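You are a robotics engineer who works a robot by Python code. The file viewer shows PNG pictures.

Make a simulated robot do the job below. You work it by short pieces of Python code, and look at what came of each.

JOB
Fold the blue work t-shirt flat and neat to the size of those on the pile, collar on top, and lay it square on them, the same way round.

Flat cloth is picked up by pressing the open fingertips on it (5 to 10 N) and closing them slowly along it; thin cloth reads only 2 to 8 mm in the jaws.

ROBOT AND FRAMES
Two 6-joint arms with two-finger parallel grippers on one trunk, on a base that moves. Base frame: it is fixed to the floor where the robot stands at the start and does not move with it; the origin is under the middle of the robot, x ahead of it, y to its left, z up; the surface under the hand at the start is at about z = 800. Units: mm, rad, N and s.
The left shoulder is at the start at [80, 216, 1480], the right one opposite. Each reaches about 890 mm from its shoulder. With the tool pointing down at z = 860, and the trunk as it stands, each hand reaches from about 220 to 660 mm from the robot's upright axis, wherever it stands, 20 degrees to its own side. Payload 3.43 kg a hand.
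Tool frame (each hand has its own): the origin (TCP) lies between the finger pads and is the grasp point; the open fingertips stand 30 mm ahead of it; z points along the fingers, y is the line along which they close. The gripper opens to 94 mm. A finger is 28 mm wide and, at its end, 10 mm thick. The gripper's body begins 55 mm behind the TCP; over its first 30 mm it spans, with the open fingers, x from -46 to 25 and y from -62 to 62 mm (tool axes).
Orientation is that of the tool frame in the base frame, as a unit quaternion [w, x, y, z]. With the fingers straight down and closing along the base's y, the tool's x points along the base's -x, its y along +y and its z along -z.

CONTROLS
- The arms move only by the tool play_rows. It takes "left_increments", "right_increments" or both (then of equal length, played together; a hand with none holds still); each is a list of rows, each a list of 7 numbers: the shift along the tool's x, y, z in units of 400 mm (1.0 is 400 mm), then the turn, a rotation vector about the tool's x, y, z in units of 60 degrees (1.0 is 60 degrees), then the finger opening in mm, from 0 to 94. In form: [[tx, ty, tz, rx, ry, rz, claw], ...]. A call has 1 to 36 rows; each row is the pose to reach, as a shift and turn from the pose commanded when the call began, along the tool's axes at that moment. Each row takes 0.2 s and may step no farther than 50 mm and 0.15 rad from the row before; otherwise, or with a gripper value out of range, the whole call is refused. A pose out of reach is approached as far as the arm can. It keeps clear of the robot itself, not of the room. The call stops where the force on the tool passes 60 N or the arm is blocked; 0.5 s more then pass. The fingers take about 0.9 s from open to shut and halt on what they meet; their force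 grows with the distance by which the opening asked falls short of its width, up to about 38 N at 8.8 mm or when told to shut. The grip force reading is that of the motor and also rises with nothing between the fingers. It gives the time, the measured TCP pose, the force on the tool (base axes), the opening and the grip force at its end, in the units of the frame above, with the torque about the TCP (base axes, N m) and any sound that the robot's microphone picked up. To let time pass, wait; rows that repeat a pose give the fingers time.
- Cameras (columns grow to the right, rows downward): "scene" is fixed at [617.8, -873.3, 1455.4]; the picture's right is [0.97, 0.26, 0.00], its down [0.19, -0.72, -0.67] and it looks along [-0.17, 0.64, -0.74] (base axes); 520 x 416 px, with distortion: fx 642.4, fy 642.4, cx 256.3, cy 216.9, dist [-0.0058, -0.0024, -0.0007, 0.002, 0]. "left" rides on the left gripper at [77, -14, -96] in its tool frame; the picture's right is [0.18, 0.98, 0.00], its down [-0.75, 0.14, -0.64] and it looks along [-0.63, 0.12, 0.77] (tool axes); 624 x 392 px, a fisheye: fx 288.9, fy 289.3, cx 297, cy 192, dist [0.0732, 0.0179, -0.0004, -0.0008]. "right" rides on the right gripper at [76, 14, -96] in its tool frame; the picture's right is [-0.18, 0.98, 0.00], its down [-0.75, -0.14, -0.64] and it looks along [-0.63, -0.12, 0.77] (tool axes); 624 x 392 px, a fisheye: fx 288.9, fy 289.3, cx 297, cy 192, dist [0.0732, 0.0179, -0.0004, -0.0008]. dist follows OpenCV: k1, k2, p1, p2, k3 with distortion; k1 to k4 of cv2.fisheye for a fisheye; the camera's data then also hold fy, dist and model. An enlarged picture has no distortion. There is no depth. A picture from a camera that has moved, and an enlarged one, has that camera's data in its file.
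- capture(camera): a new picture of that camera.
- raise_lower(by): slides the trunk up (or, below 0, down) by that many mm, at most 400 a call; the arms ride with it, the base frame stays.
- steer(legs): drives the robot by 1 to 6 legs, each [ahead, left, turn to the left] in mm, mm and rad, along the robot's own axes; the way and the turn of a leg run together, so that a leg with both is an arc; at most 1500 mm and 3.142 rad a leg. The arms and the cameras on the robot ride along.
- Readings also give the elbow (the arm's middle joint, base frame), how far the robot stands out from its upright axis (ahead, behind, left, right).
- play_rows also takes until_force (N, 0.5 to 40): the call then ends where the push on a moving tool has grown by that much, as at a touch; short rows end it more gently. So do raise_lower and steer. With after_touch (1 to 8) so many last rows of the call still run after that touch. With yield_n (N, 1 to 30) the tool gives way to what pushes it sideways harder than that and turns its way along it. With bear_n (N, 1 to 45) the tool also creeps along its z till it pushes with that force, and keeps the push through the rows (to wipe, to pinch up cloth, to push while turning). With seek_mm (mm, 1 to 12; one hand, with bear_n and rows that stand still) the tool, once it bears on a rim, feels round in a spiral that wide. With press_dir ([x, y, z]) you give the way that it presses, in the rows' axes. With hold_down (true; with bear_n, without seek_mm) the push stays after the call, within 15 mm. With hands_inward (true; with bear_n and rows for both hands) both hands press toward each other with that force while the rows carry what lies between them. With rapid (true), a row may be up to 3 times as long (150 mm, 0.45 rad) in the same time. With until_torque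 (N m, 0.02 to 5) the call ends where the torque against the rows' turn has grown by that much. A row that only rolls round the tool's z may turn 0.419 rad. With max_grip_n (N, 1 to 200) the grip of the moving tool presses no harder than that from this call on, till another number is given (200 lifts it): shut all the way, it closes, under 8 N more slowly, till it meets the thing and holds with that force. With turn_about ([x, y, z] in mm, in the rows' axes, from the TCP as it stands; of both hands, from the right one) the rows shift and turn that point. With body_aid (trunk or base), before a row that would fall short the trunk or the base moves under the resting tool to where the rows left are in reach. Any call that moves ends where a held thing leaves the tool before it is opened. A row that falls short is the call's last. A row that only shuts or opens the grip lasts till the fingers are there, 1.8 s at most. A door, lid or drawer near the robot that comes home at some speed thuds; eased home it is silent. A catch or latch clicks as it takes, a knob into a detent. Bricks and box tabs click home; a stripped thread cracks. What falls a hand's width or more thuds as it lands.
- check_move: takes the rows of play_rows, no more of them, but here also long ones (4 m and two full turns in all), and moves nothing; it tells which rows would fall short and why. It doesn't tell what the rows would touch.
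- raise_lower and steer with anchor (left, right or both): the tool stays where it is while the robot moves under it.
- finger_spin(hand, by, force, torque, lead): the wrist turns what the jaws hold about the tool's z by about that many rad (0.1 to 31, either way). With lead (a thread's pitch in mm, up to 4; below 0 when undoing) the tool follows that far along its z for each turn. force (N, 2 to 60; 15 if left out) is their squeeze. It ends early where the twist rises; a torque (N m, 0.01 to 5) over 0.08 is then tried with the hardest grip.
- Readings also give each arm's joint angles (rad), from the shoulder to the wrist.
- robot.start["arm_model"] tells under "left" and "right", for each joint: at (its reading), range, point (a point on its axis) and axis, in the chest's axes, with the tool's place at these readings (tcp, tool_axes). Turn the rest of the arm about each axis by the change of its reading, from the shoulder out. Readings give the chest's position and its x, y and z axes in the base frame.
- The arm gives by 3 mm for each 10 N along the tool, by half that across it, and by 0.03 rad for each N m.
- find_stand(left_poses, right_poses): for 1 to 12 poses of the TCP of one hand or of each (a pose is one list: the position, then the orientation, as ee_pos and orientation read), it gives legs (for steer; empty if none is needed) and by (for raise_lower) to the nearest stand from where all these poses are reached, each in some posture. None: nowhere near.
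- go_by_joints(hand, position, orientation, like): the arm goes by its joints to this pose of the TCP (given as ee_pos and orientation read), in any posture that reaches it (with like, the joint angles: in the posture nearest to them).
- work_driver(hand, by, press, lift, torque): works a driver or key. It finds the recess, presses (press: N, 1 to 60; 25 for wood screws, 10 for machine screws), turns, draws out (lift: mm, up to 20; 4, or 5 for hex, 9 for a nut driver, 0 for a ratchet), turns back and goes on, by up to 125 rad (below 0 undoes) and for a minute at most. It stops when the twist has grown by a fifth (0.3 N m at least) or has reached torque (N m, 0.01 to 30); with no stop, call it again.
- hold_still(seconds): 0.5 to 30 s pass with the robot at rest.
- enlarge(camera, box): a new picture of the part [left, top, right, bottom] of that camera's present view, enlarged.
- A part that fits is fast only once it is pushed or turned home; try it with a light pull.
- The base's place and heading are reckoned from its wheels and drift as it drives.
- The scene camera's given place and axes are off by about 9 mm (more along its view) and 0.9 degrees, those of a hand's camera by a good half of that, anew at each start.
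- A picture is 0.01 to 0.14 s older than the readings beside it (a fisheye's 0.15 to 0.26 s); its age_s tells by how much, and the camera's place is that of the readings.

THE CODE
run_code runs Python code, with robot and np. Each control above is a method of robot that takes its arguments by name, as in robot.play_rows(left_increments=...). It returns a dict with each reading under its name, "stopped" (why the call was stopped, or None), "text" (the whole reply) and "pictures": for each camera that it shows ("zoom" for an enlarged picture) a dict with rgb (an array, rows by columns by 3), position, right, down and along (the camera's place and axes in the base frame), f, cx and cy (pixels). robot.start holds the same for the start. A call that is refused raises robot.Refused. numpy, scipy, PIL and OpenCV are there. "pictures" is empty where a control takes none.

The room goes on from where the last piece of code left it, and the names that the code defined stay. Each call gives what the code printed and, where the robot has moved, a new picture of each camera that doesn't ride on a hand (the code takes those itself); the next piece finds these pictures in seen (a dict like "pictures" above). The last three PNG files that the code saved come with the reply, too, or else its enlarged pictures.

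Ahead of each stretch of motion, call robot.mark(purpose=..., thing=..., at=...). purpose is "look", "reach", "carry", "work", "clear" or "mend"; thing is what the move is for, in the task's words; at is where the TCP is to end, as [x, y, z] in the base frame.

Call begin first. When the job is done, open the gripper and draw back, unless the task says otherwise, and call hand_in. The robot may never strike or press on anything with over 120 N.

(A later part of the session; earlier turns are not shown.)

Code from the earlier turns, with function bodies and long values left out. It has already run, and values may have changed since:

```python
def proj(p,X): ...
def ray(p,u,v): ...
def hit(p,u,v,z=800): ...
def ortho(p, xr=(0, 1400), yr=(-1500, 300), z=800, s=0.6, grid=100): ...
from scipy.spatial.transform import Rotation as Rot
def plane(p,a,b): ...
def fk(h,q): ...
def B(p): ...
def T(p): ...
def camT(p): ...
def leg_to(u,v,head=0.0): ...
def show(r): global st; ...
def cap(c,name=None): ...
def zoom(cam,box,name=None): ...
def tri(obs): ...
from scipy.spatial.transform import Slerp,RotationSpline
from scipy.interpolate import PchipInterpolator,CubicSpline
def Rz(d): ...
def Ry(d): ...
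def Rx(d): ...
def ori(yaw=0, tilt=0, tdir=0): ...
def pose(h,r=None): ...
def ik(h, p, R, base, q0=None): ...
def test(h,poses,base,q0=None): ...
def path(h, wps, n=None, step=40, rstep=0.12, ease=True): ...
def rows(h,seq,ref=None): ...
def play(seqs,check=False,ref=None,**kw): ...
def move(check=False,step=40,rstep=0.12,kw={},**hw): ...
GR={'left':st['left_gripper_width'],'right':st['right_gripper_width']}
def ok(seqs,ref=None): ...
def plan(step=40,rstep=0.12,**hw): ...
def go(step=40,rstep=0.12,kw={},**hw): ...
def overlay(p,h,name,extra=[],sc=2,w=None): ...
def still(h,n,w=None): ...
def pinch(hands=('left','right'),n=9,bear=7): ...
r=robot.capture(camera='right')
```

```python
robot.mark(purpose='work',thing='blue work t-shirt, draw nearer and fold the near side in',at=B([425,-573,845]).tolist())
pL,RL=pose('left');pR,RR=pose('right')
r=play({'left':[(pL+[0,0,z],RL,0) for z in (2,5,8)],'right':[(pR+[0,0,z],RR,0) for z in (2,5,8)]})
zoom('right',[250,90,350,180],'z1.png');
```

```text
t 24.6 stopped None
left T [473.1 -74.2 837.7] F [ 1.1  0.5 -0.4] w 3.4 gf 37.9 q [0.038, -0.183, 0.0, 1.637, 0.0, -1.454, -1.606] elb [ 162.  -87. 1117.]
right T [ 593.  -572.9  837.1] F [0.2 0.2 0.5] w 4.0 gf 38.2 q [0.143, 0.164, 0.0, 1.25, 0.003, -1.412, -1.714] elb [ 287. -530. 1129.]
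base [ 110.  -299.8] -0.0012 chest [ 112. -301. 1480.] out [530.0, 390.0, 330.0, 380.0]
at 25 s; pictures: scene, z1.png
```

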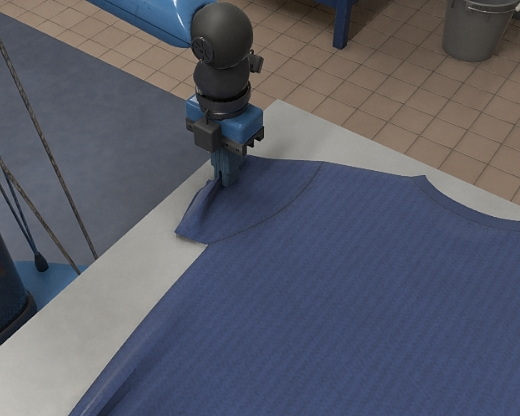

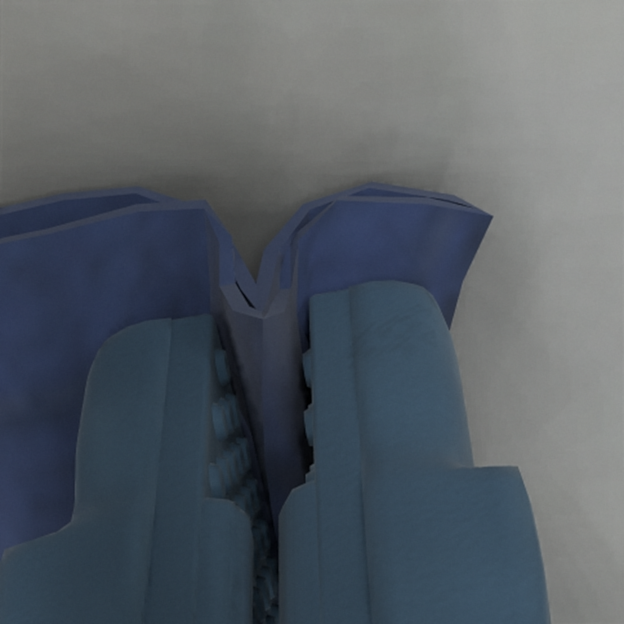

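```python
r=go(step=18,left=[([430,-74,848],ori(-90),0),([309,-74,848],ori(-90),0)],right=[([550,-573,846],ori(90),0),([425,-573,846],ori(90),0)])
pr5=cap('right','r.png');pl5=cap('left','l.png')
ortho(camT(seen['scene']),xr=(250,1100),yr=(-700,200),s=0.8).save('o.png')
```

```text
t 27.7 stopped None
left T [309.  -73.4 848. ] F [ 1.5  0.8 -0.4] w 3.4 gf 37.7 q [0.101, -0.623, 0.0, 1.957, 0.0, -1.332, -1.677] elb [  11. -104. 1164.]
right T [ 424.9 -572.9  846.2] F [ 0.6 -0.2  0.7] w 4.0 gf 38.1 q [0.236, -0.3, 0.0, 1.761, -0.002, -1.464, -1.806] elb [ 123. -500. 1123.]
base [ 110.  -299.8] -0.0012 chest [ 112. -301. 1480.] out [360.0, 390.0, 330.0, 380.0]
at 28 s; pictures: scene, r.png, l.png, o.png
```

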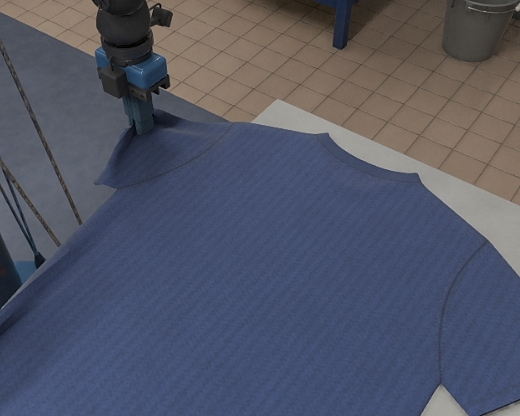

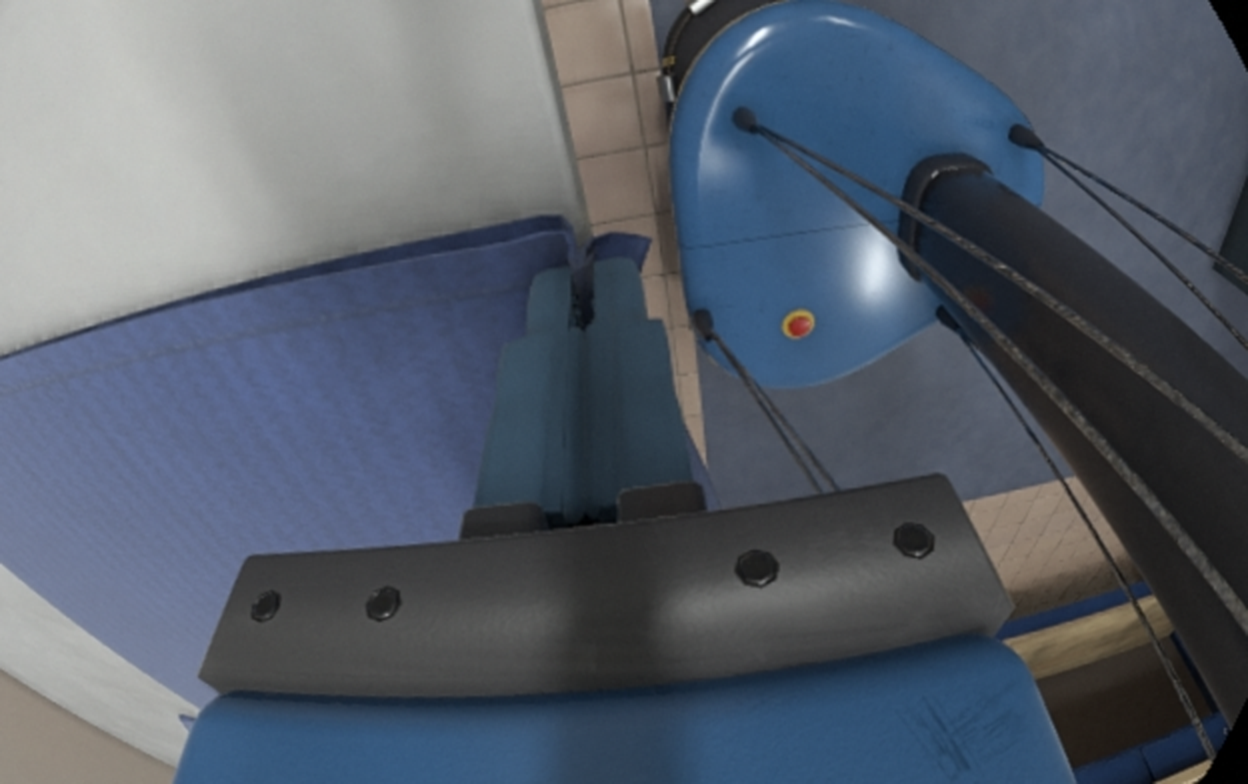

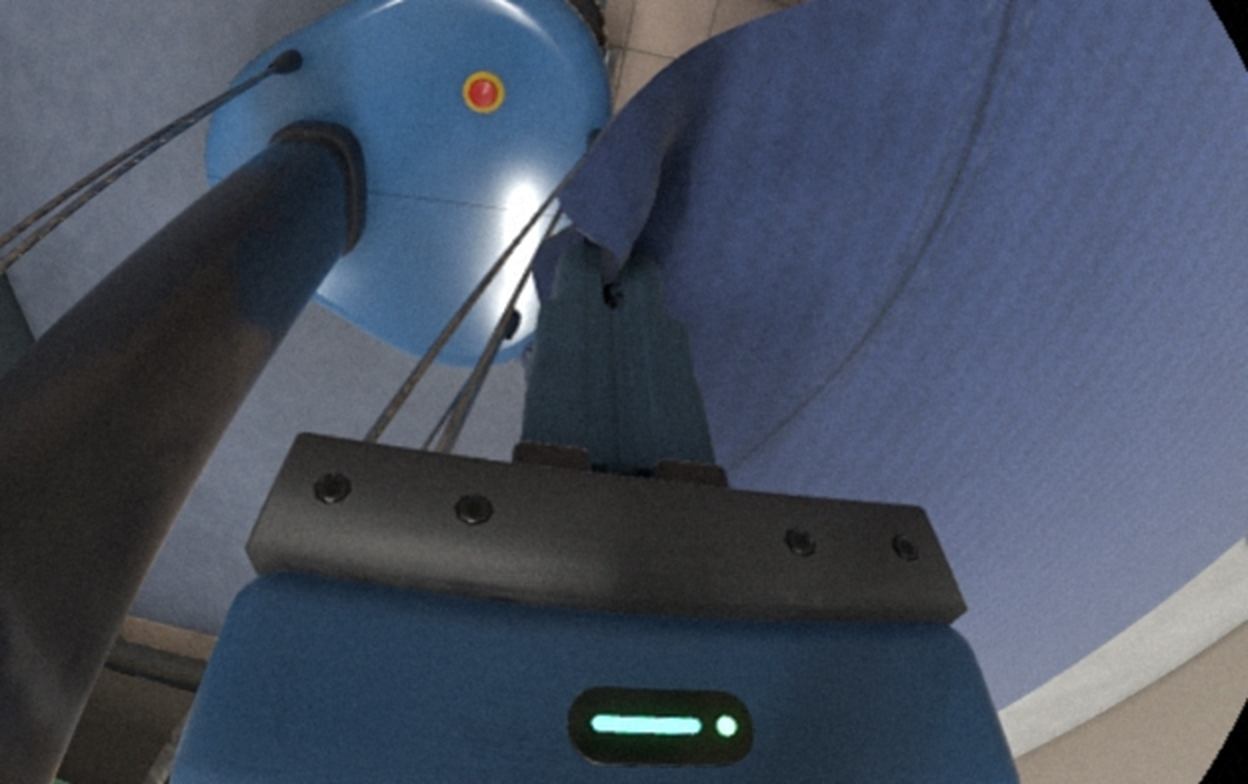

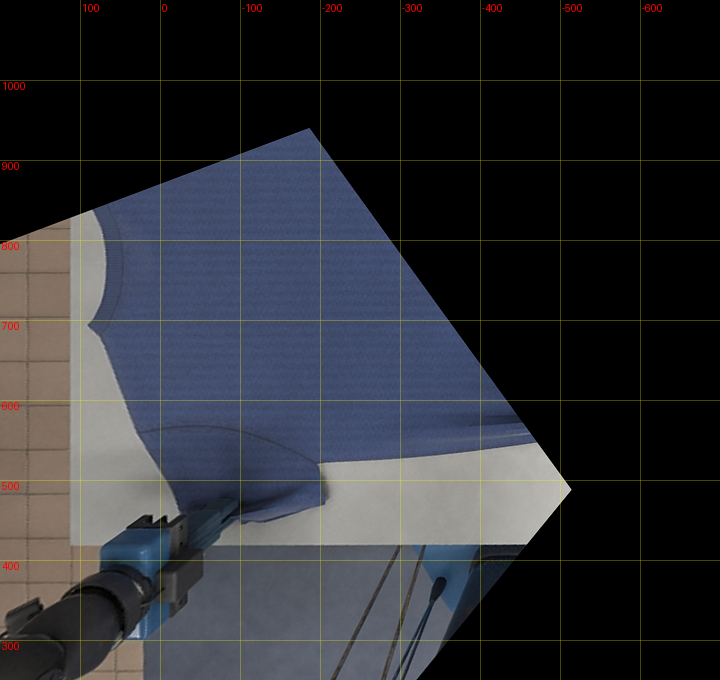

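```python
def sc(name=None,**k):
    p=cap('scene')
    if name: ortho(p,**{**dict(xr=(300,1050),yr=(-650,150),s=1.1,grid=50,z=803),**k}).save(name)
    return p
s5=sc('o.png')
for nm,uv in dict(neck1=(326,133),neck2=(416,173),farpit=(441,384),farsh=(486,240),farbot=(470,415)).items(): print(nm,np.round(hit(s5,*uv,802)))
ortho(pr5,xr=(350,1050),yr=(-700,0),s=1.1,grid=50,z=803).save('o2.png')
```

```text
neck1 [531.  84. 802.]
neck2 [683.  85. 802.]
farpit [ 857. -203.  802.]
farsh [816.  24. 802.]
farbot [ 898. -218.  802.]
at 30 s; pictures: o.png, o2.png
```

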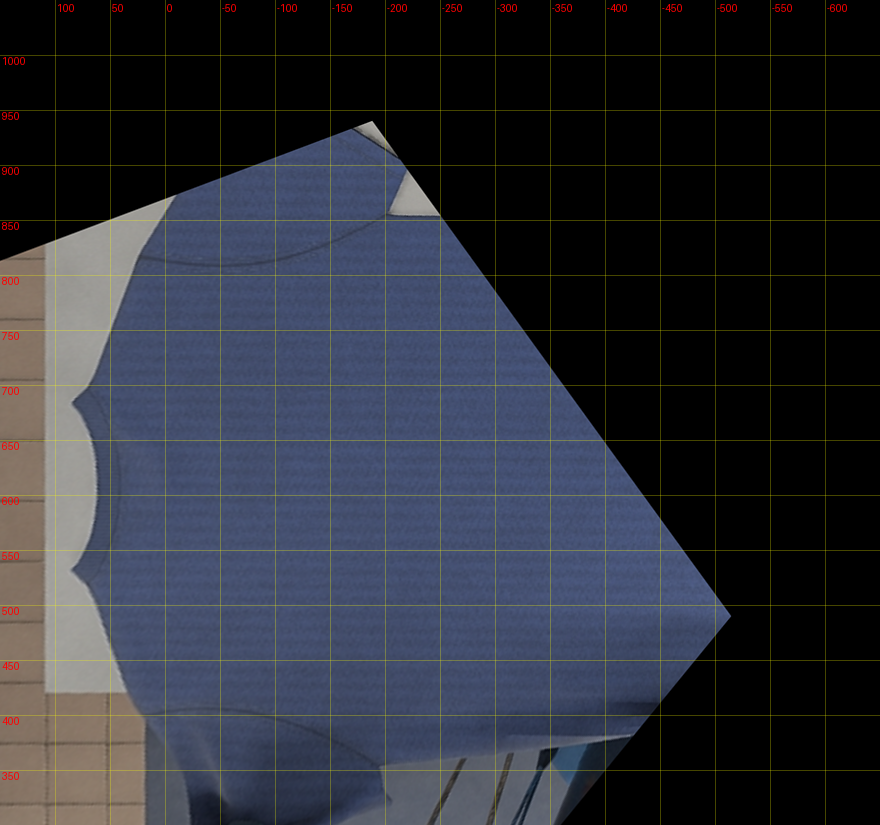

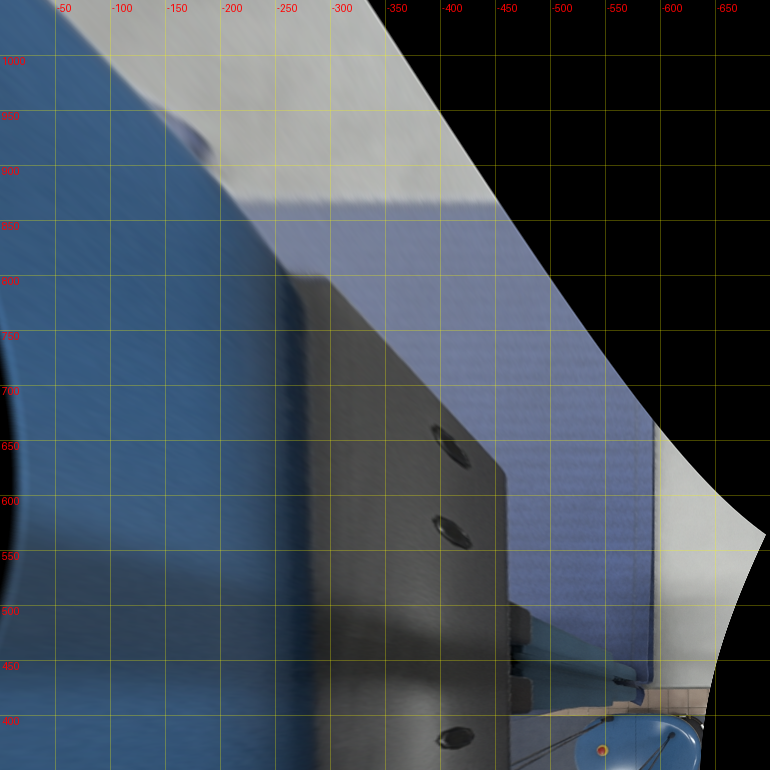

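```python
def tipw(u,v,z,yaw,tilt,w,tdir=0):
    R=ori(yaw,tilt,tdir);return (np.array([u,v,z],float)-30*R[:,2],R,w)
Lw=[tipw(335,-74,875,-90,5,0),tipw(390,-74,920,-90,5,0),tipw(466,-74,938,-90,0,0),tipw(545,-74,915,-90,-6,0),tipw(598,-74,866,-90,-12,0),tipw(617,-74,822,-90,-15,0)]
Rw=[tipw(435,-573,840,90,0,0),tipw(455,-573,862,90,-5,0),tipw(480,-573,872,90,-12,0),tipw(500,-573,862,90,-22,0),tipw(506,-573,842,90,-30,0),tipw(504,-573,822,90,-35,0)]
def sync(n,**hw):
    # waypoints of both hands reached at the same times
    out={}
    k=len(next(iter(hw.values())))
    P_={h:np.array([pose(h)[0]]+[w[0] for w in ws]) for h,ws in hw.items()}
    Q_={h:Rot.from_matrix([pose(h)[1]]+[w[1] for w in ws]) for h,ws in hw.items()}
    d=[max(max(np.linalg.norm(P_[h][i+1]-P_[h][i])/40,(Q_[h][i].inv()*Q_[h][i+1]).magnitude()/0.12,0.2) for h in hw) for i in range(k)]
    s=np.r_[0,np.cumsum(d)]
    tt=np.linspace(0,1,1001);vel=np.minimum(1,np.minimum(tt,1-tt)/0.12+0.15);c=np.cumsum(vel);c=(c-c[0])/(c[-1]-c[0])
    t=np.clip(np.interp(np.arange(1,n+1)/n,tt,c)*s[-1],0,s[-1])
    for h,ws in hw.items():
        out[h]=list(zip(PchipInterpolator(s,P_[h])(t),Slerp(s,Q_[h])(t).as_matrix(),np.interp(t,s,[GR[h]]+[w[2] for w in ws])))
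    return out
s=sync(24,left=Lw,right=Rw)
if ok(s):
    r=play(s)
    cap('right','r.png');cap('left','l.png')
```

```text
t 35.6 stopped None
left T [624.4 -73.8 850.6] F [1.6 2.1 1. ] w 3.4 gf 38.2 q [0.021, 0.443, 0.0, 0.86, -0.009, -1.564, -1.592] elb [ 380.  -81. 1168.]
right T [ 521.3 -573.7  846.6] F [-1.2 -0.2 -0.5] w 3.7 gf 37.7 q [0.131, 0.356, 0.0, 0.885, -0.07, -1.845, -1.693] elb [ 352. -538. 1153.]
base [ 110.  -299.9] -0.0012 chest [ 112. -302. 1480.] out [610.0, 390.0, 330.0, 380.0]
at 36 s; pictures: scene, r.png, l.png
```

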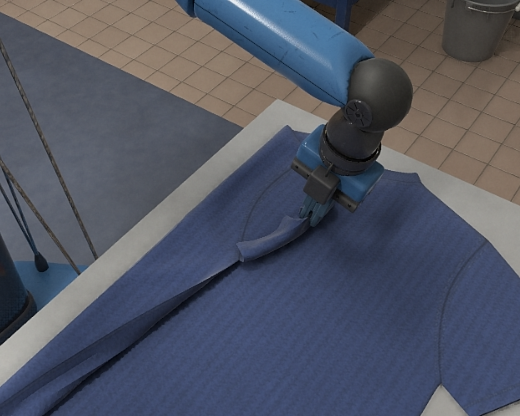

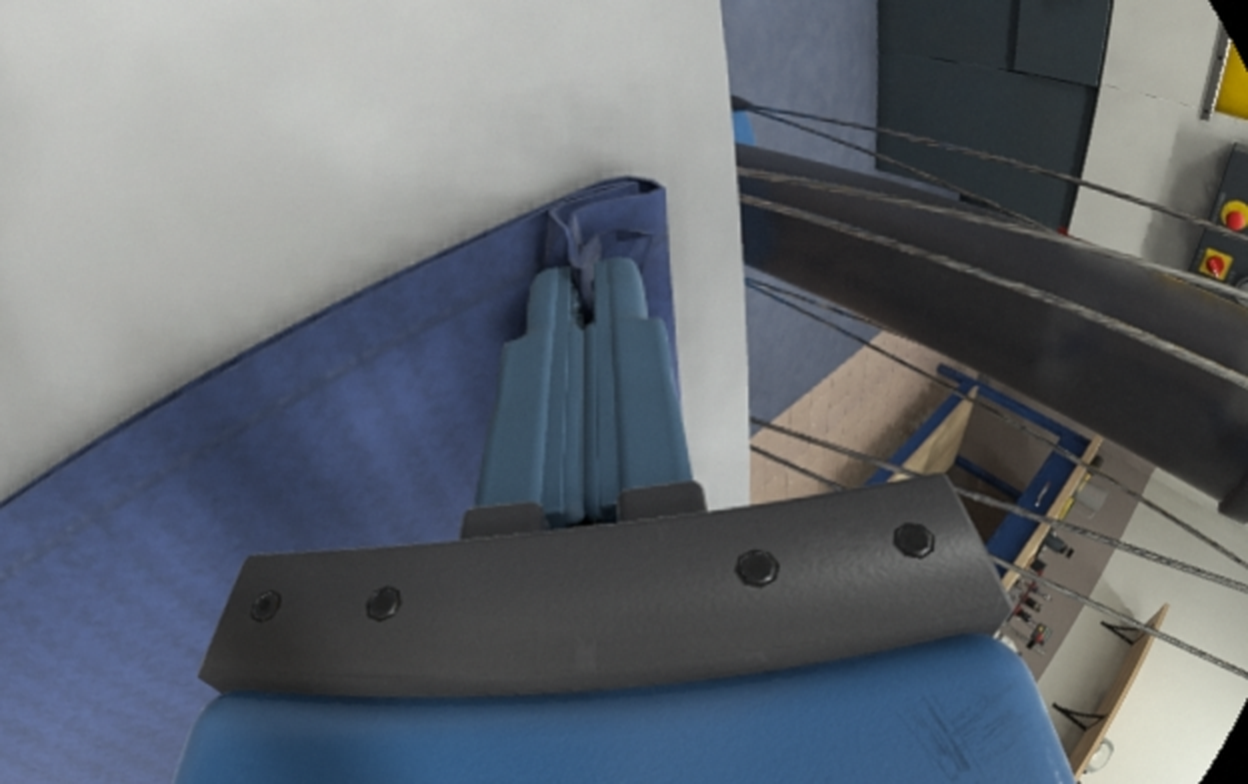

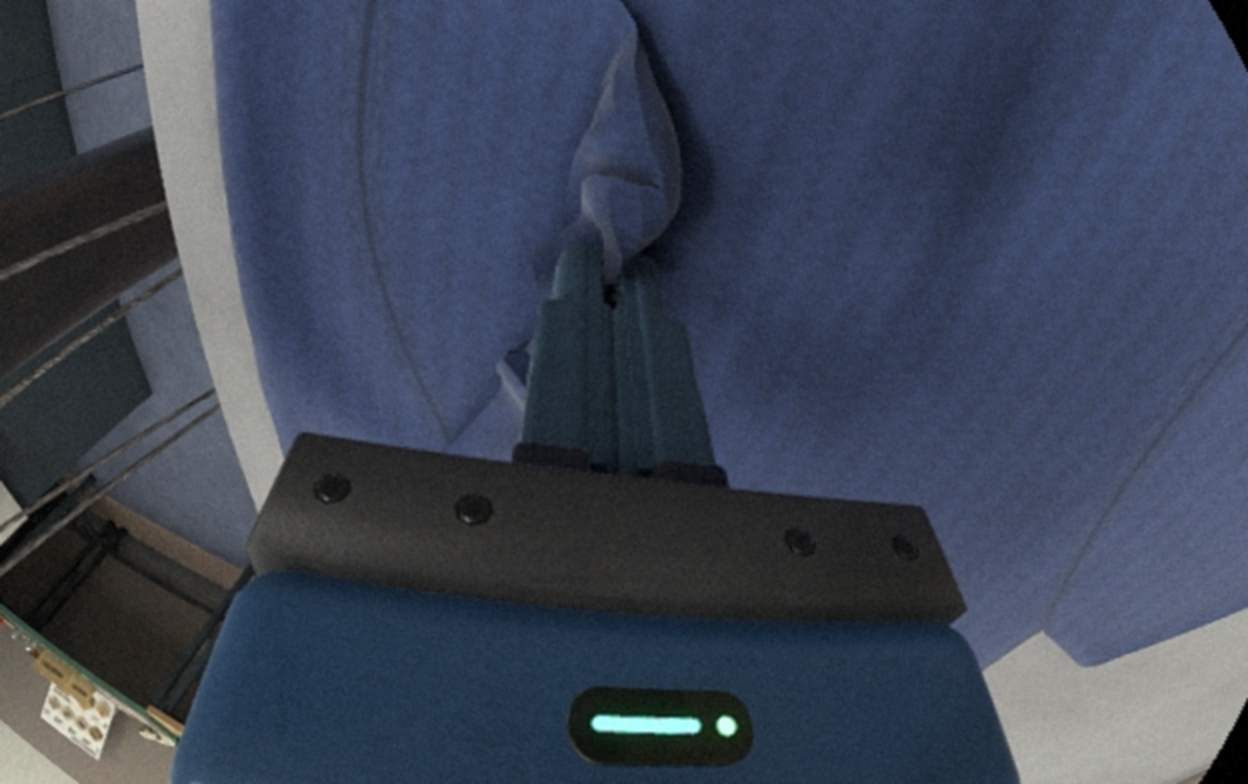

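```python
s6=sc('o.png')
pr6=cap('right');zr=zoom('right',[240,60,380,200],'z1.png')
print(hit(pr6,665/2,187/2,806),hit(pr6,678/2,400/2,806),hit(pr6,0,503/2,803),hit(pr6,722/2,0,800),hit(pr6,748/2,400/2,800))
zoom('scene',[0,180,330,416],'z2.png');
```

```text
[ 465.00316173 -586.66580711  806.        ] [ 470.93944546 -505.75405746  806.        ] [ 655.86736286 -595.35890682  803.        ] [ 428.61712143 -634.15267057  800.        ] [ 428.02948318 -472.72756291  800.        ]
at 36 s; pictures: o.png, z1.png, z2.png
```

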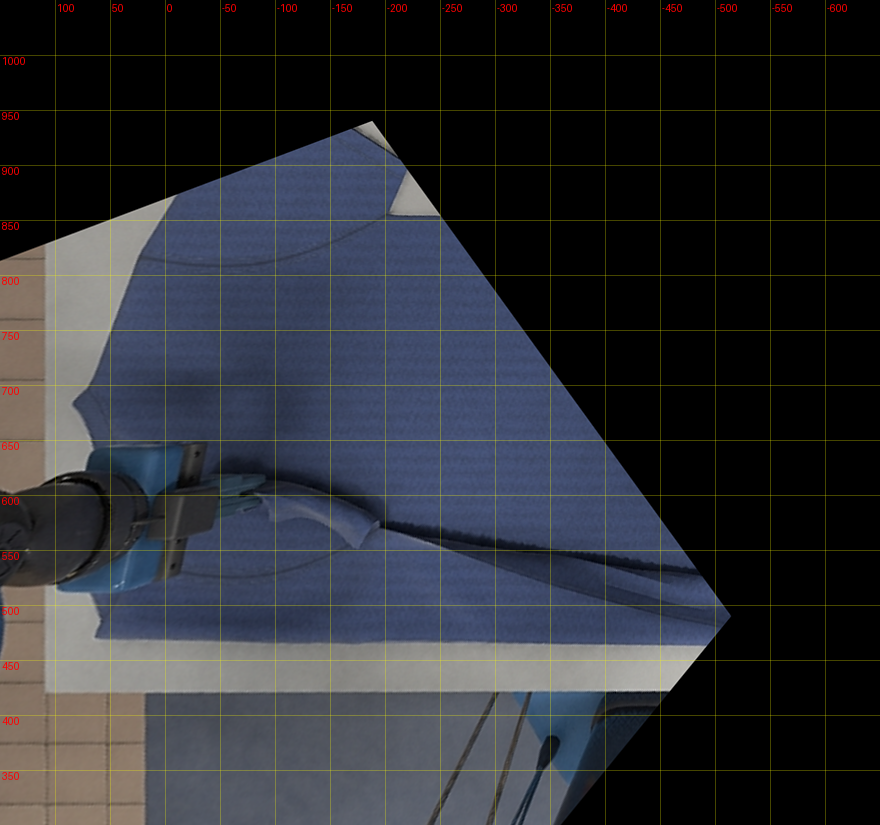

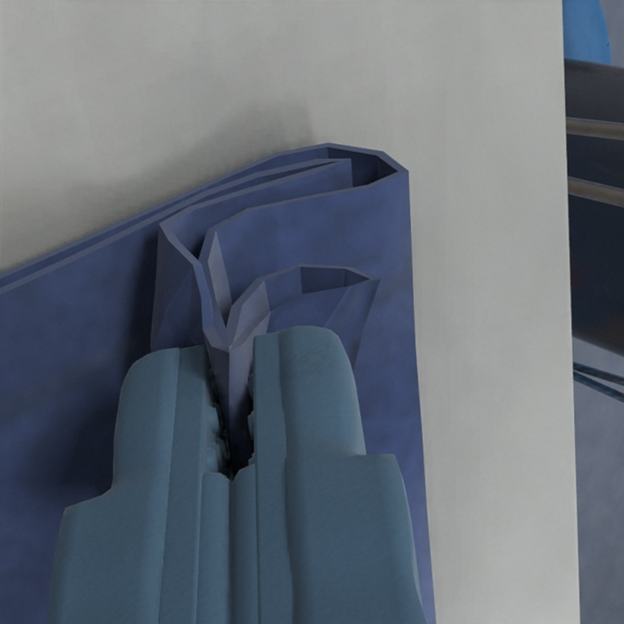

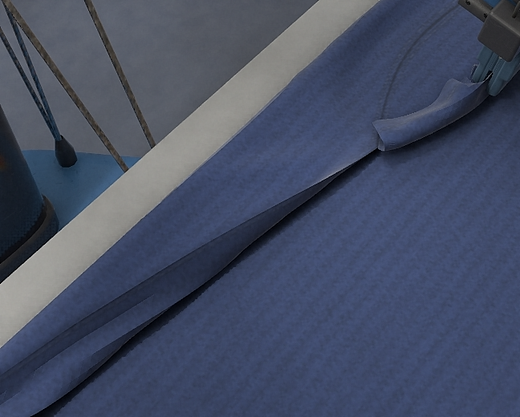

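```python
robot.mark(purpose='clear',thing='blue work t-shirt, near side',at=B([545,-573,852]).tolist())
s={'left':[tipw(616,-74,821,-90,-11,0),tipw(615,-74,820,-90,-7,0),tipw(615,-74,820,-90,-7,28),tipw(622,-74,820,-90,-4,44),tipw(634,-74,820,-90,0,60),tipw(644,-74,820,-90,0,70),tipw(648,-74,820,-90,0,70)],
   'right':[tipw(507,-573,822,90,-28,0),tipw(510,-573,821,90,-21,0),tipw(510,-573,821,90,-21,28),tipw(516,-573,821,90,-14,40),tipw(526,-573,820,90,-7,54),tipw(536,-573,820,90,0,66),tipw(542,-573,820,90,0,66)]}
if ok(s):
    r=play(s)
    cap('right','r.png');cap('left','l.png')
```

```text
t 42.6 stopped None
left T [648.5 -73.8 849.6] F [ 2.1  1.5 -1.9] w 70.4 gf 0.0 q [0.026, 0.326, 0.0, 1.063, 0.005, -1.391, -1.599] elb [ 342.  -81. 1149.]
right T [ 541.9 -572.3  849.9] F [ 0.5 -0.5 -0.1] w 66.7 gf 0.0 q [0.159, 0.009, 0.0, 1.482, 0.0, -1.491, -1.731] elb [ 232. -524. 1118.]
base [ 110.1 -299.8] -0.0012 chest [ 113. -302. 1480.] out [590.0, 390.0, 330.0, 380.0]
at 43 s; pictures: scene, r.png, l.png
```

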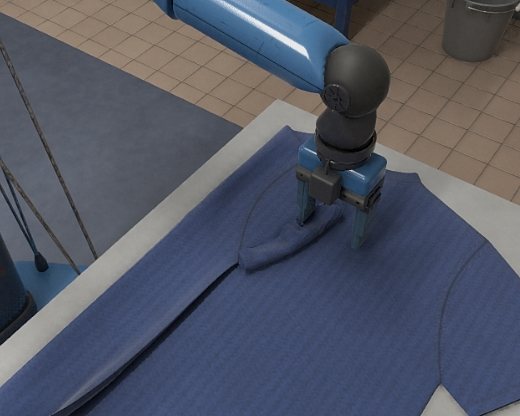

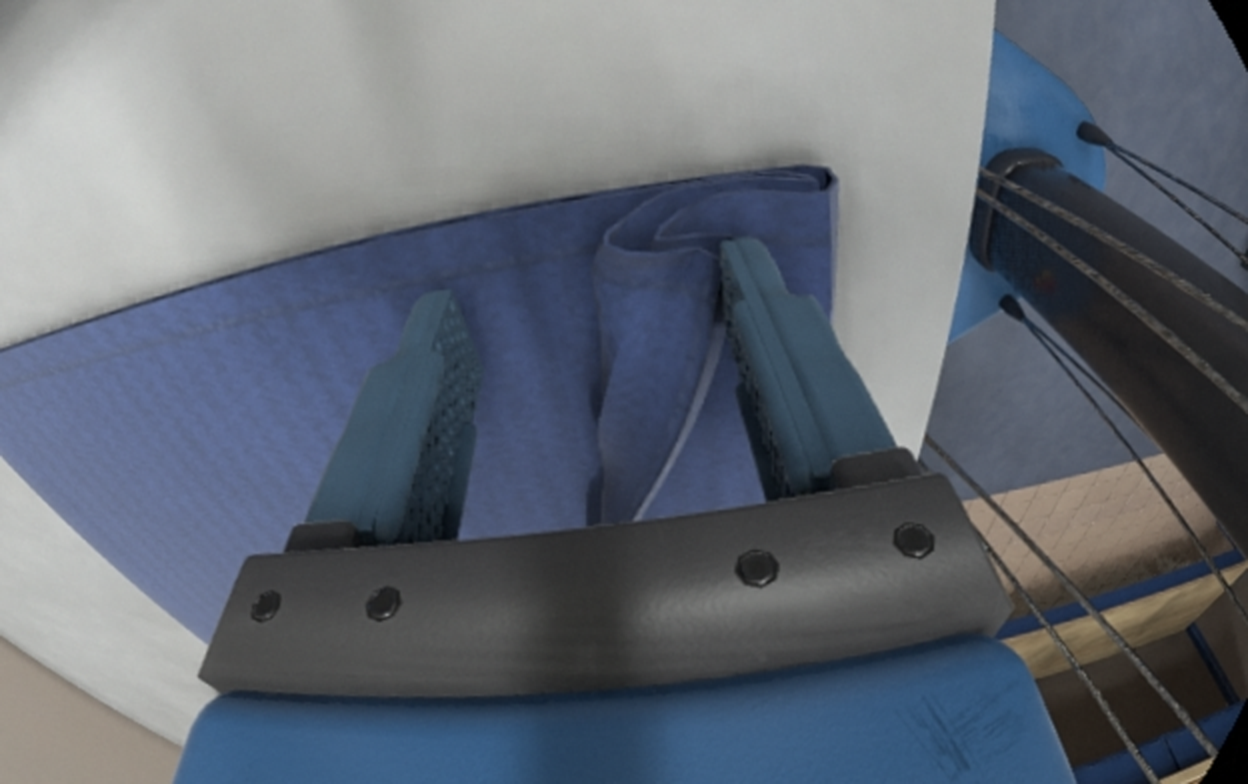

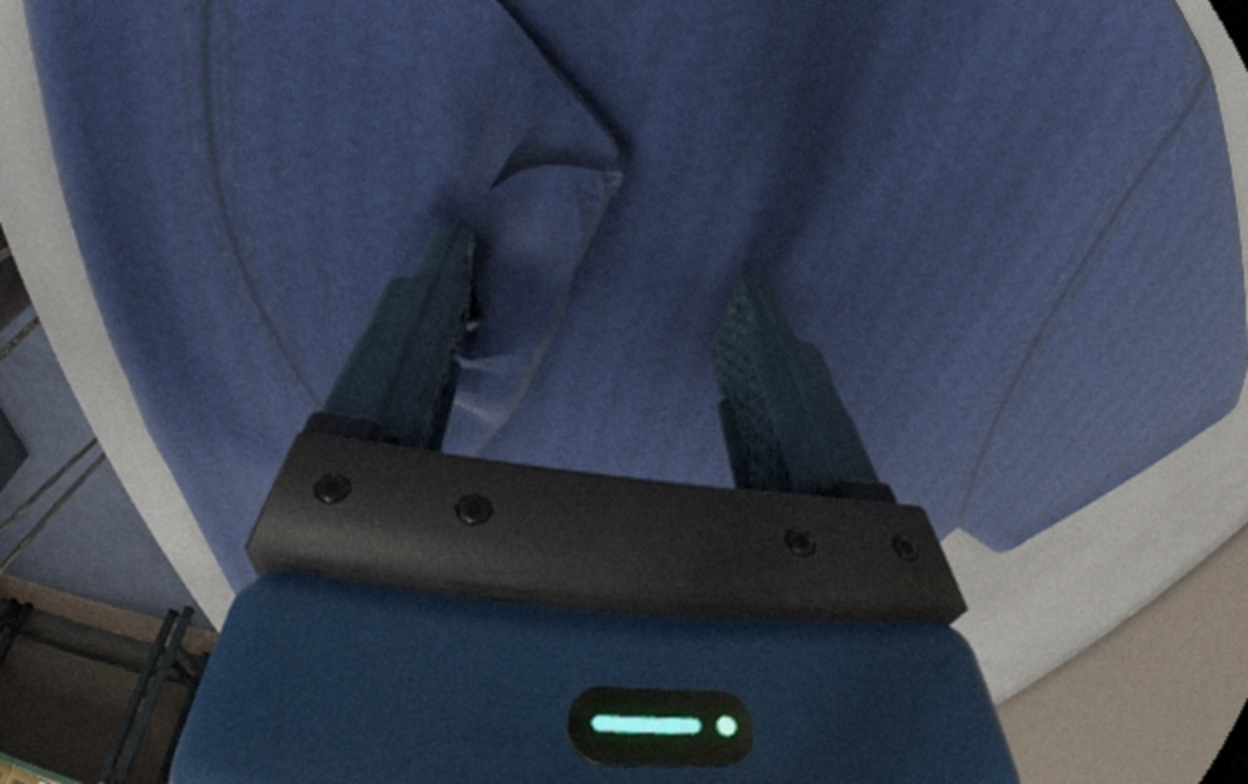

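```python
z1=zoom('right',[270,60,430,220],'z1.png');z2=zoom('left',[190,50,370,230],'z2.png');z3=zoom('scene',[220,170,390,306],'z3.png')
```

```text
at 43 s; pictures: z1.png, z2.png, z3.png
```

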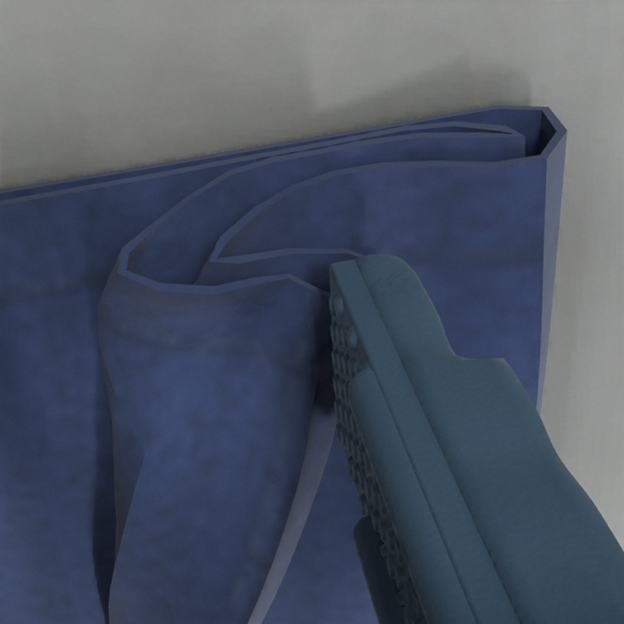

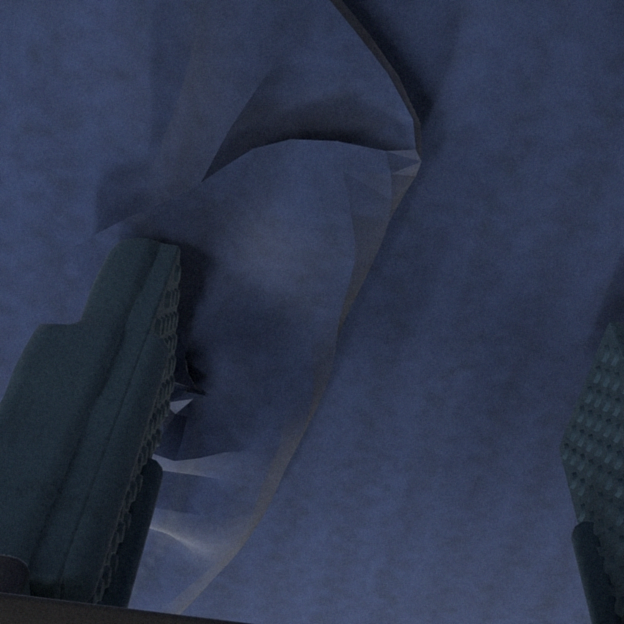

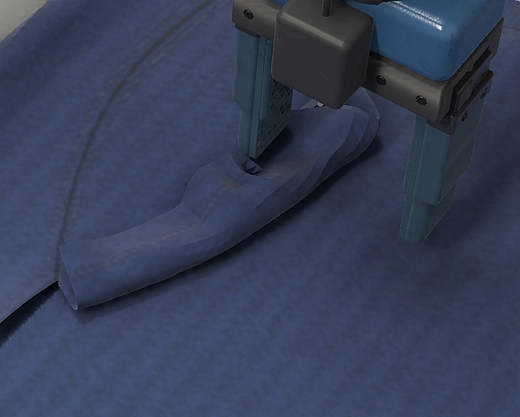

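```python
robot.mark(purpose='work',thing='blue work t-shirt, brush the folded edge flat',at=B([740,-80,880]).tolist())
Lw=[tipw(675,-76,821,-90,6,70),tipw(705,-78,823,-90,12,70),tipw(738,-80,827,-90,16,70),tipw(760,-80,865,-90,16,70)]
Rw=[tipw(565,-572,818,90,4,66),tipw(590,-572,819,90,7,66),tipw(615,-572,822,90,8,66),tipw(645,-572,865,90,8,66)]
s=sync(14,left=Lw,right=Rw)
if ok(s):
    r=play(s)
    cap('right','r.png');cap('left','l.png')
```

```text
t 45.8 stopped None
left T [751.  -80.6 894.1] F [ 0.3  1.5 -1.4] w 70.4 gf 0.1 q [0.007, 0.459, 0.0, 0.976, 0.0, -1.155, -1.585] elb [ 385.  -84. 1171.]
right T [ 640.8 -571.6  895.6] F [ 0.6 -0.1 -0.1] w 66.7 gf 0.0 q [0.129, 0.192, 0.0, 1.393, 0.012, -1.449, -1.702] elb [ 297. -530. 1131.]
base [ 110.  -299.9] -0.0012 chest [ 112. -301. 1480.] out [690.0, 390.0, 320.0, 380.0]
at 46 s; pictures: scene, r.png, l.png
```

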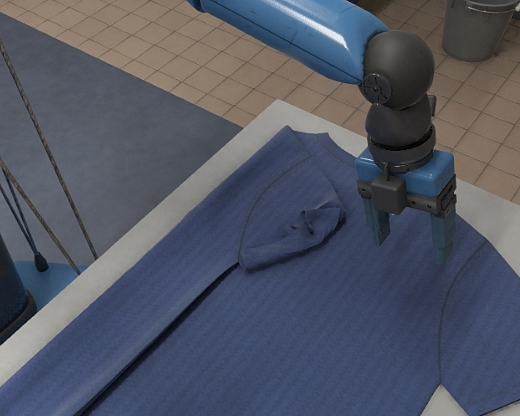

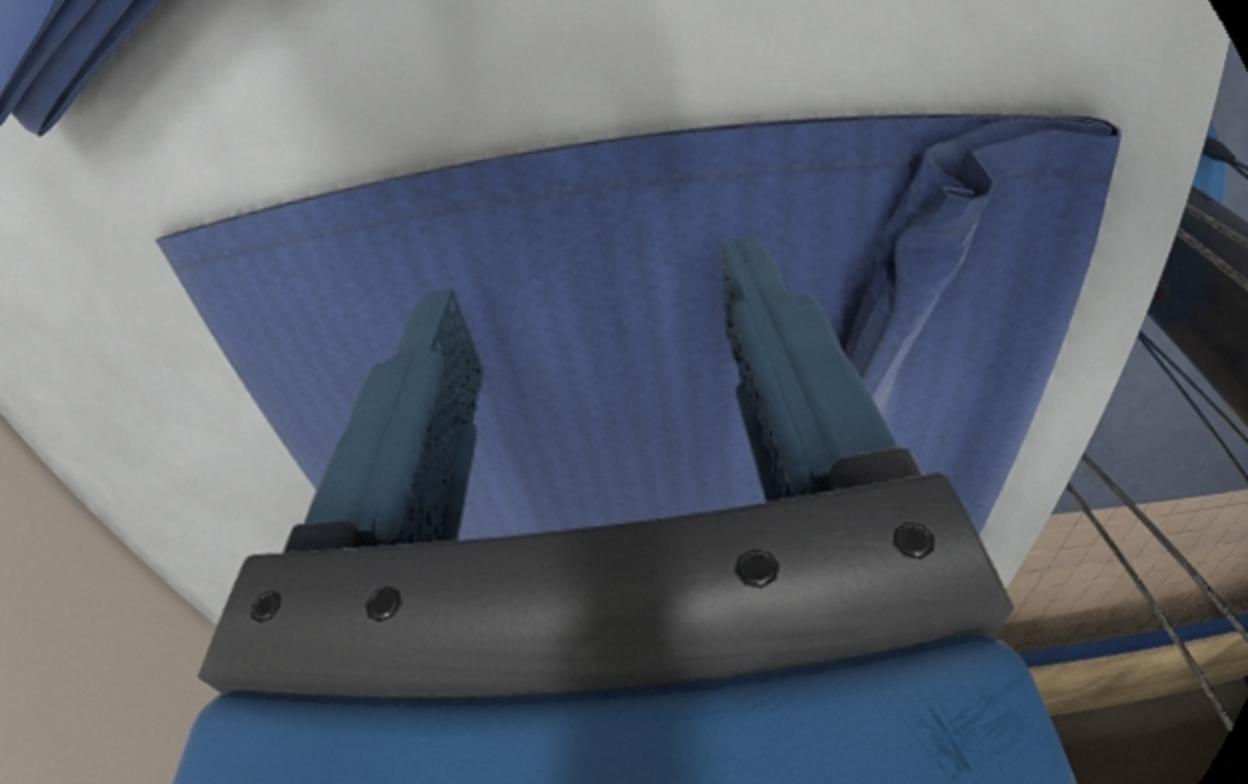

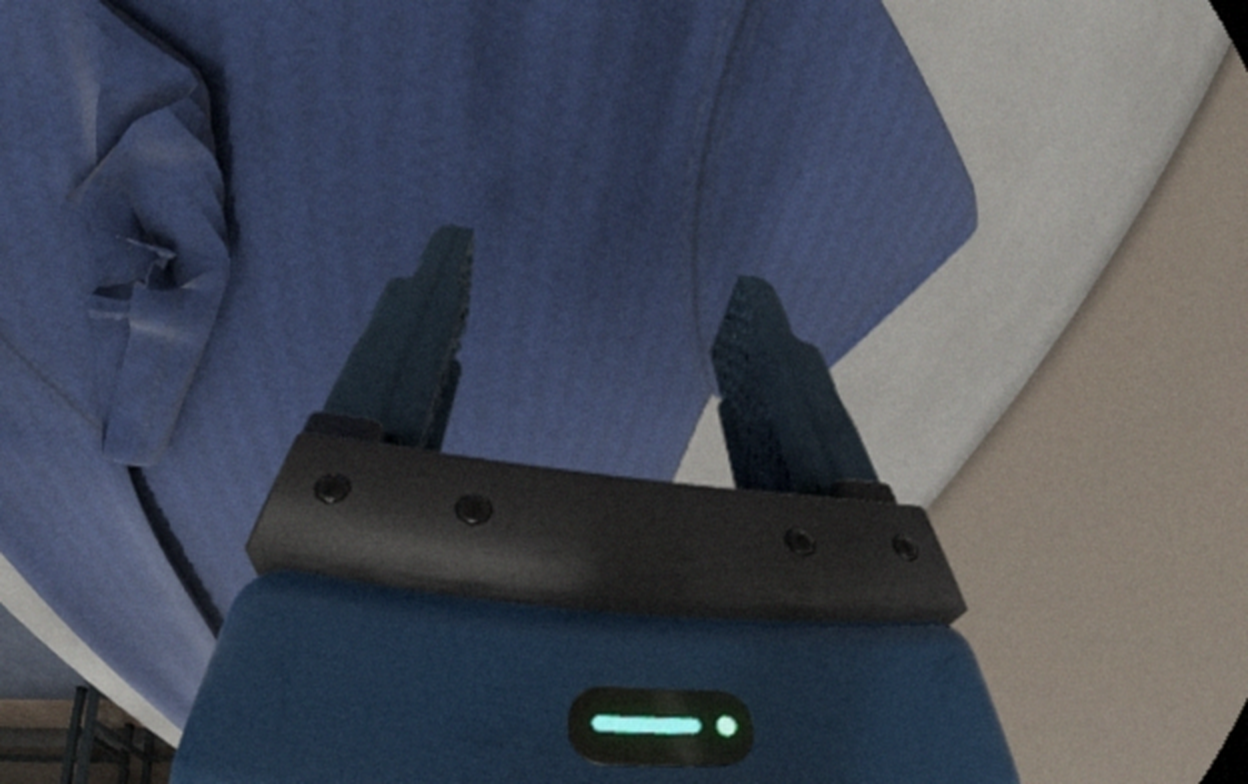

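```python
z1=zoom('right',[410,40,570,220],'z1.png');z2=zoom('left',[20,10,150,250],'z2.png');z3=zoom('scene',[225,180,365,292],'z3.png')
s7=cap('scene');pr7=cap('right');pl7=cap('left')
```

```text
at 46 s; pictures: z1.png, z2.png, z3.png
```

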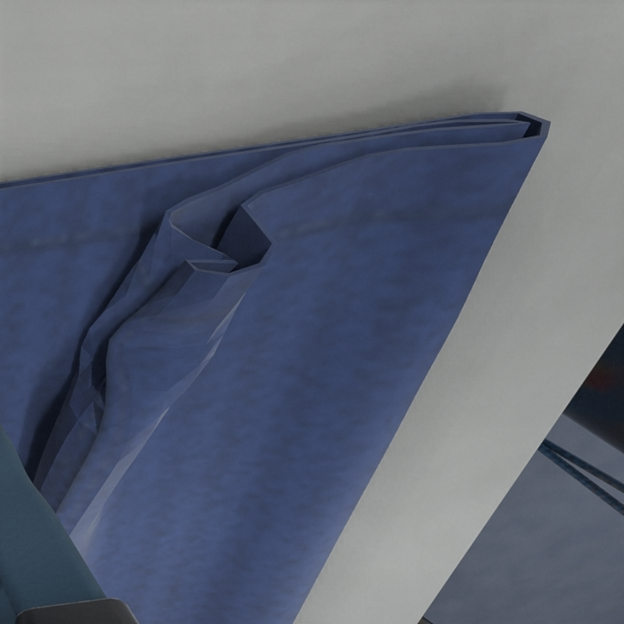

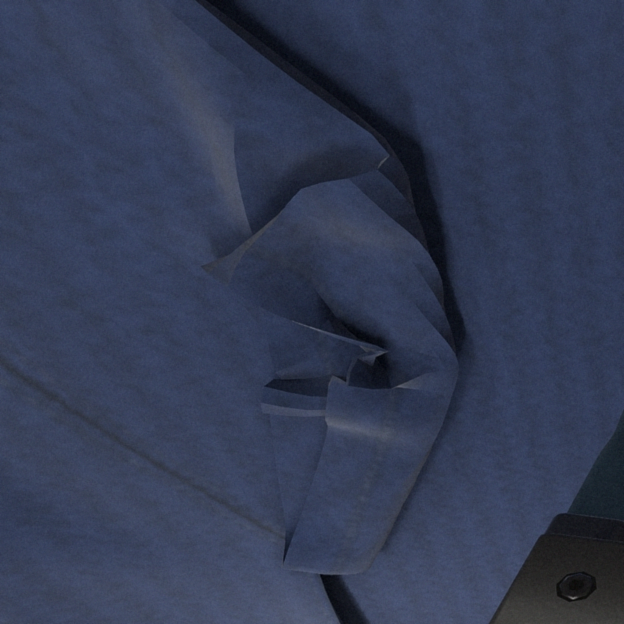

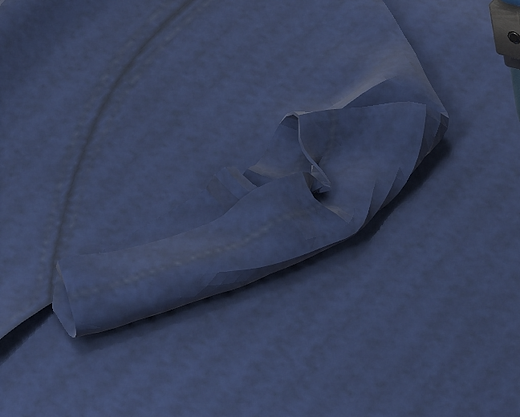

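```python
for uv in [(270,243),(187,263),(168,213),(243,204),(548,123),(215,345),(75,540),(30,480)]: print('hem',uv,[np.round(hit(z1,*uv,z)[:2]) for z in (808,820)])
for uv in [(203,267),(385,158),(455,360),(265,400),(285,565),(370,572),(385,352)]: print('slv',uv,[np.round(hit(z2,*uv,z)[:2]) for z in (808,820)])
print(tri([(z2,385,158),(z3,446,116)]),tri([(z2,385,352),(z3,330,190)]),tri([(z2,285,565),(z3,58,260)]))
print('far hem',hit(pr7,157/2,240/2,802),'far sleeve',hit(pl7,976/2,225/2,802),hit(pl7,973/2,185/2,802))
a=ortho(s7,xr=(420,760),yr=(-520,120),s=1.7,grid=50,z=812);a.save('o.png')
ortho(pr7,xr=(420,900),yr=(-650,-300),s=1.7,grid=50,z=812).save('o2.png')
```

```text
hem (270, 243) [array([ 519., -574.]), array([ 525., -579.])]
hem (187, 263) [array([ 536., -572.]), array([ 541., -577.])]
hem (168, 213) [array([ 543., -585.]), array([ 548., -589.])]
hem (243, 204) [array([ 527., -584.]), array([ 533., -589.])]
hem (548, 123) [array([ 474., -593.]), array([ 483., -596.])]
hem (215, 345) [array([ 524., -548.]), array([ 530., -555.])]
hem (75, 540) [array([ 549., -479.]), array([ 553., -490.])]
hem (30, 480) [array([ 566., -506.]), array([ 569., -515.])]
slv (203, 267) [array([604., -75.]), array([612., -70.])]
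slv (385, 158) [array([652., -44.]), array([657., -41.])]
slv (455, 360) [array([655., -99.]), array([658., -93.])]
slv (265, 400) [array([ 601., -115.]), array([ 609., -107.])]
slv (285, 565) [array([ 579., -189.]), array([ 588., -176.])]
slv (370, 572) [array([ 603., -196.]), array([ 610., -183.])]
slv (385, 352) [array([637., -97.]), array([642., -91.])]
(array([645.7, -44.7, 805.5]), array([5.6, 5.6])) (array([ 629.7, -100. ,  804.9]), array([5.2, 5.2])) (array([ 573.6, -187.9,  810.9]), array([5.8, 5.8]))
far hem [ 863.05200295 -593.30288892  802.        ] far sleeve [984.70541841 -69.86781376 802.        ] [966.63972812 -49.90989377 802.        ]
at 46 s; pictures: o.png, o2.png
```

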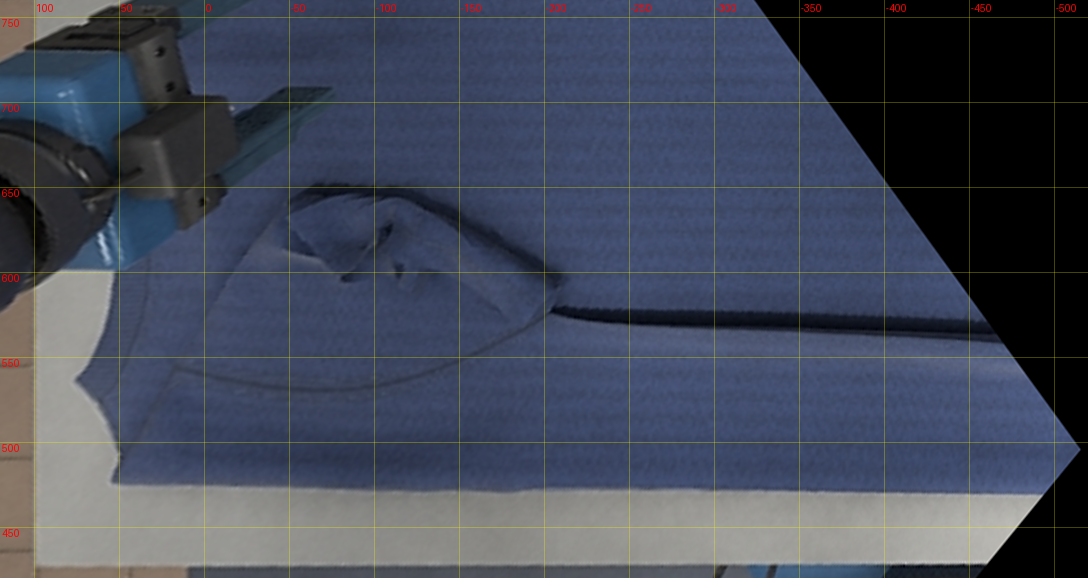

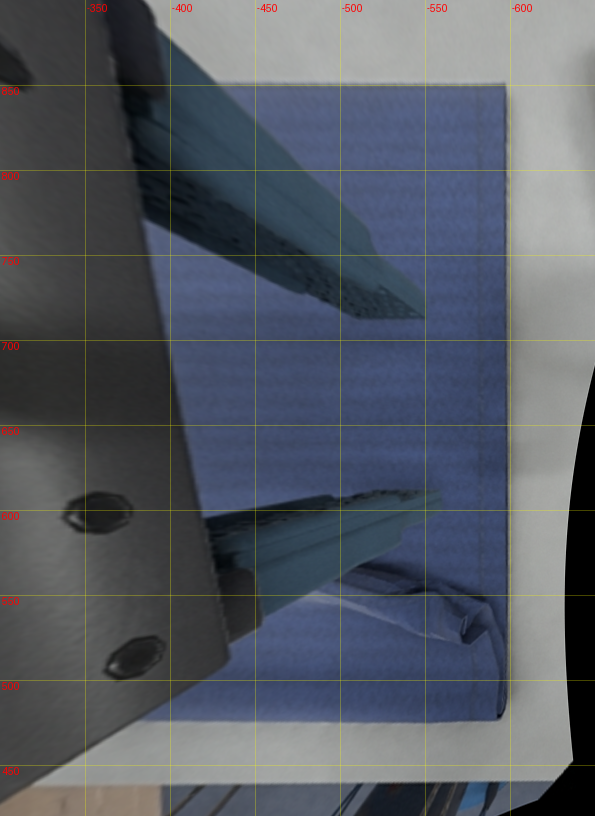

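```python
robot.mark(purpose='mend',thing='blue work t-shirt, rolled edge of the near side',at=B([623,-88,835]).tolist())
def tw(p,yaw,tilt,w,tdir=0): return tipw(p[0],p[1],p[2],yaw,tilt,w,tdir)
r=go(left=[tipw(620,-80,858,-96,6,14,-8),tipw(577,-80,835,-98,2,12,-8),tipw(576,-80,813,-98,2,12,-8)],right=[tipw(535,-572,858,90,4,14),tipw(498,-572,835,90,2,12),tipw(497,-572,813,90,2,12)])
def spread(h,w1,n,nst=6,hold=None):
    # rows in tool axes: keep one finger still while opening; hold=+1 keeps the finger on tool +y still
    w0=GR[h];out=[[0,0,0,0,0,0,float(w0)]]*nst
    ws=np.linspace(w0,w1,n+1)
    for i in range(1,n+1):
        out.append([0,-hold*(ws[i-1]-w0)/2/400-1e-5*hold,0,0,0,0,float(ws[i])])
    out.append([0,-hold*(w1-w0)/2/400,0,0,0,0,float(w1)])
    return out
print(pose('left')[1],pose('right')[1])
cap('right','r.png');cap('left','l.png');
```

```text
t 47.7 stopped None
left T [574.8 -80.4 843.2] F [ 0.7  1.9 -0.5] w 13.3 gf 0.1 q [0.012, 0.077, 0.0, 1.379, 0.002, -1.421, -1.726] elb [ 256.  -85. 1122.]
right T [ 496.2 -572.1  842.1] F [0.  0.8 0.6] w 12.7 gf 0.1 q [0.19, -0.133, 0.0, 1.602, 0.012, -1.433, -1.763] elb [ 182. -515. 1116.]
base [ 110.1 -299.8] -0.0012 chest [ 112. -301. 1480.] out [510.0, 390.0, 320.0, 380.0]
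[[ 0.13942929  0.98963566  0.03436187]
 [ 0.9902275  -0.1394497  -0.00181359]
 [ 0.00299696  0.03427893 -0.99940781]] [[ 0.00226126 -0.99928322  0.03778804]
 [-0.99998236 -0.00205206  0.00557379]
 [-0.00549225 -0.03779998 -0.99927023]]
at 48 s; pictures: scene, r.png, l.png
```

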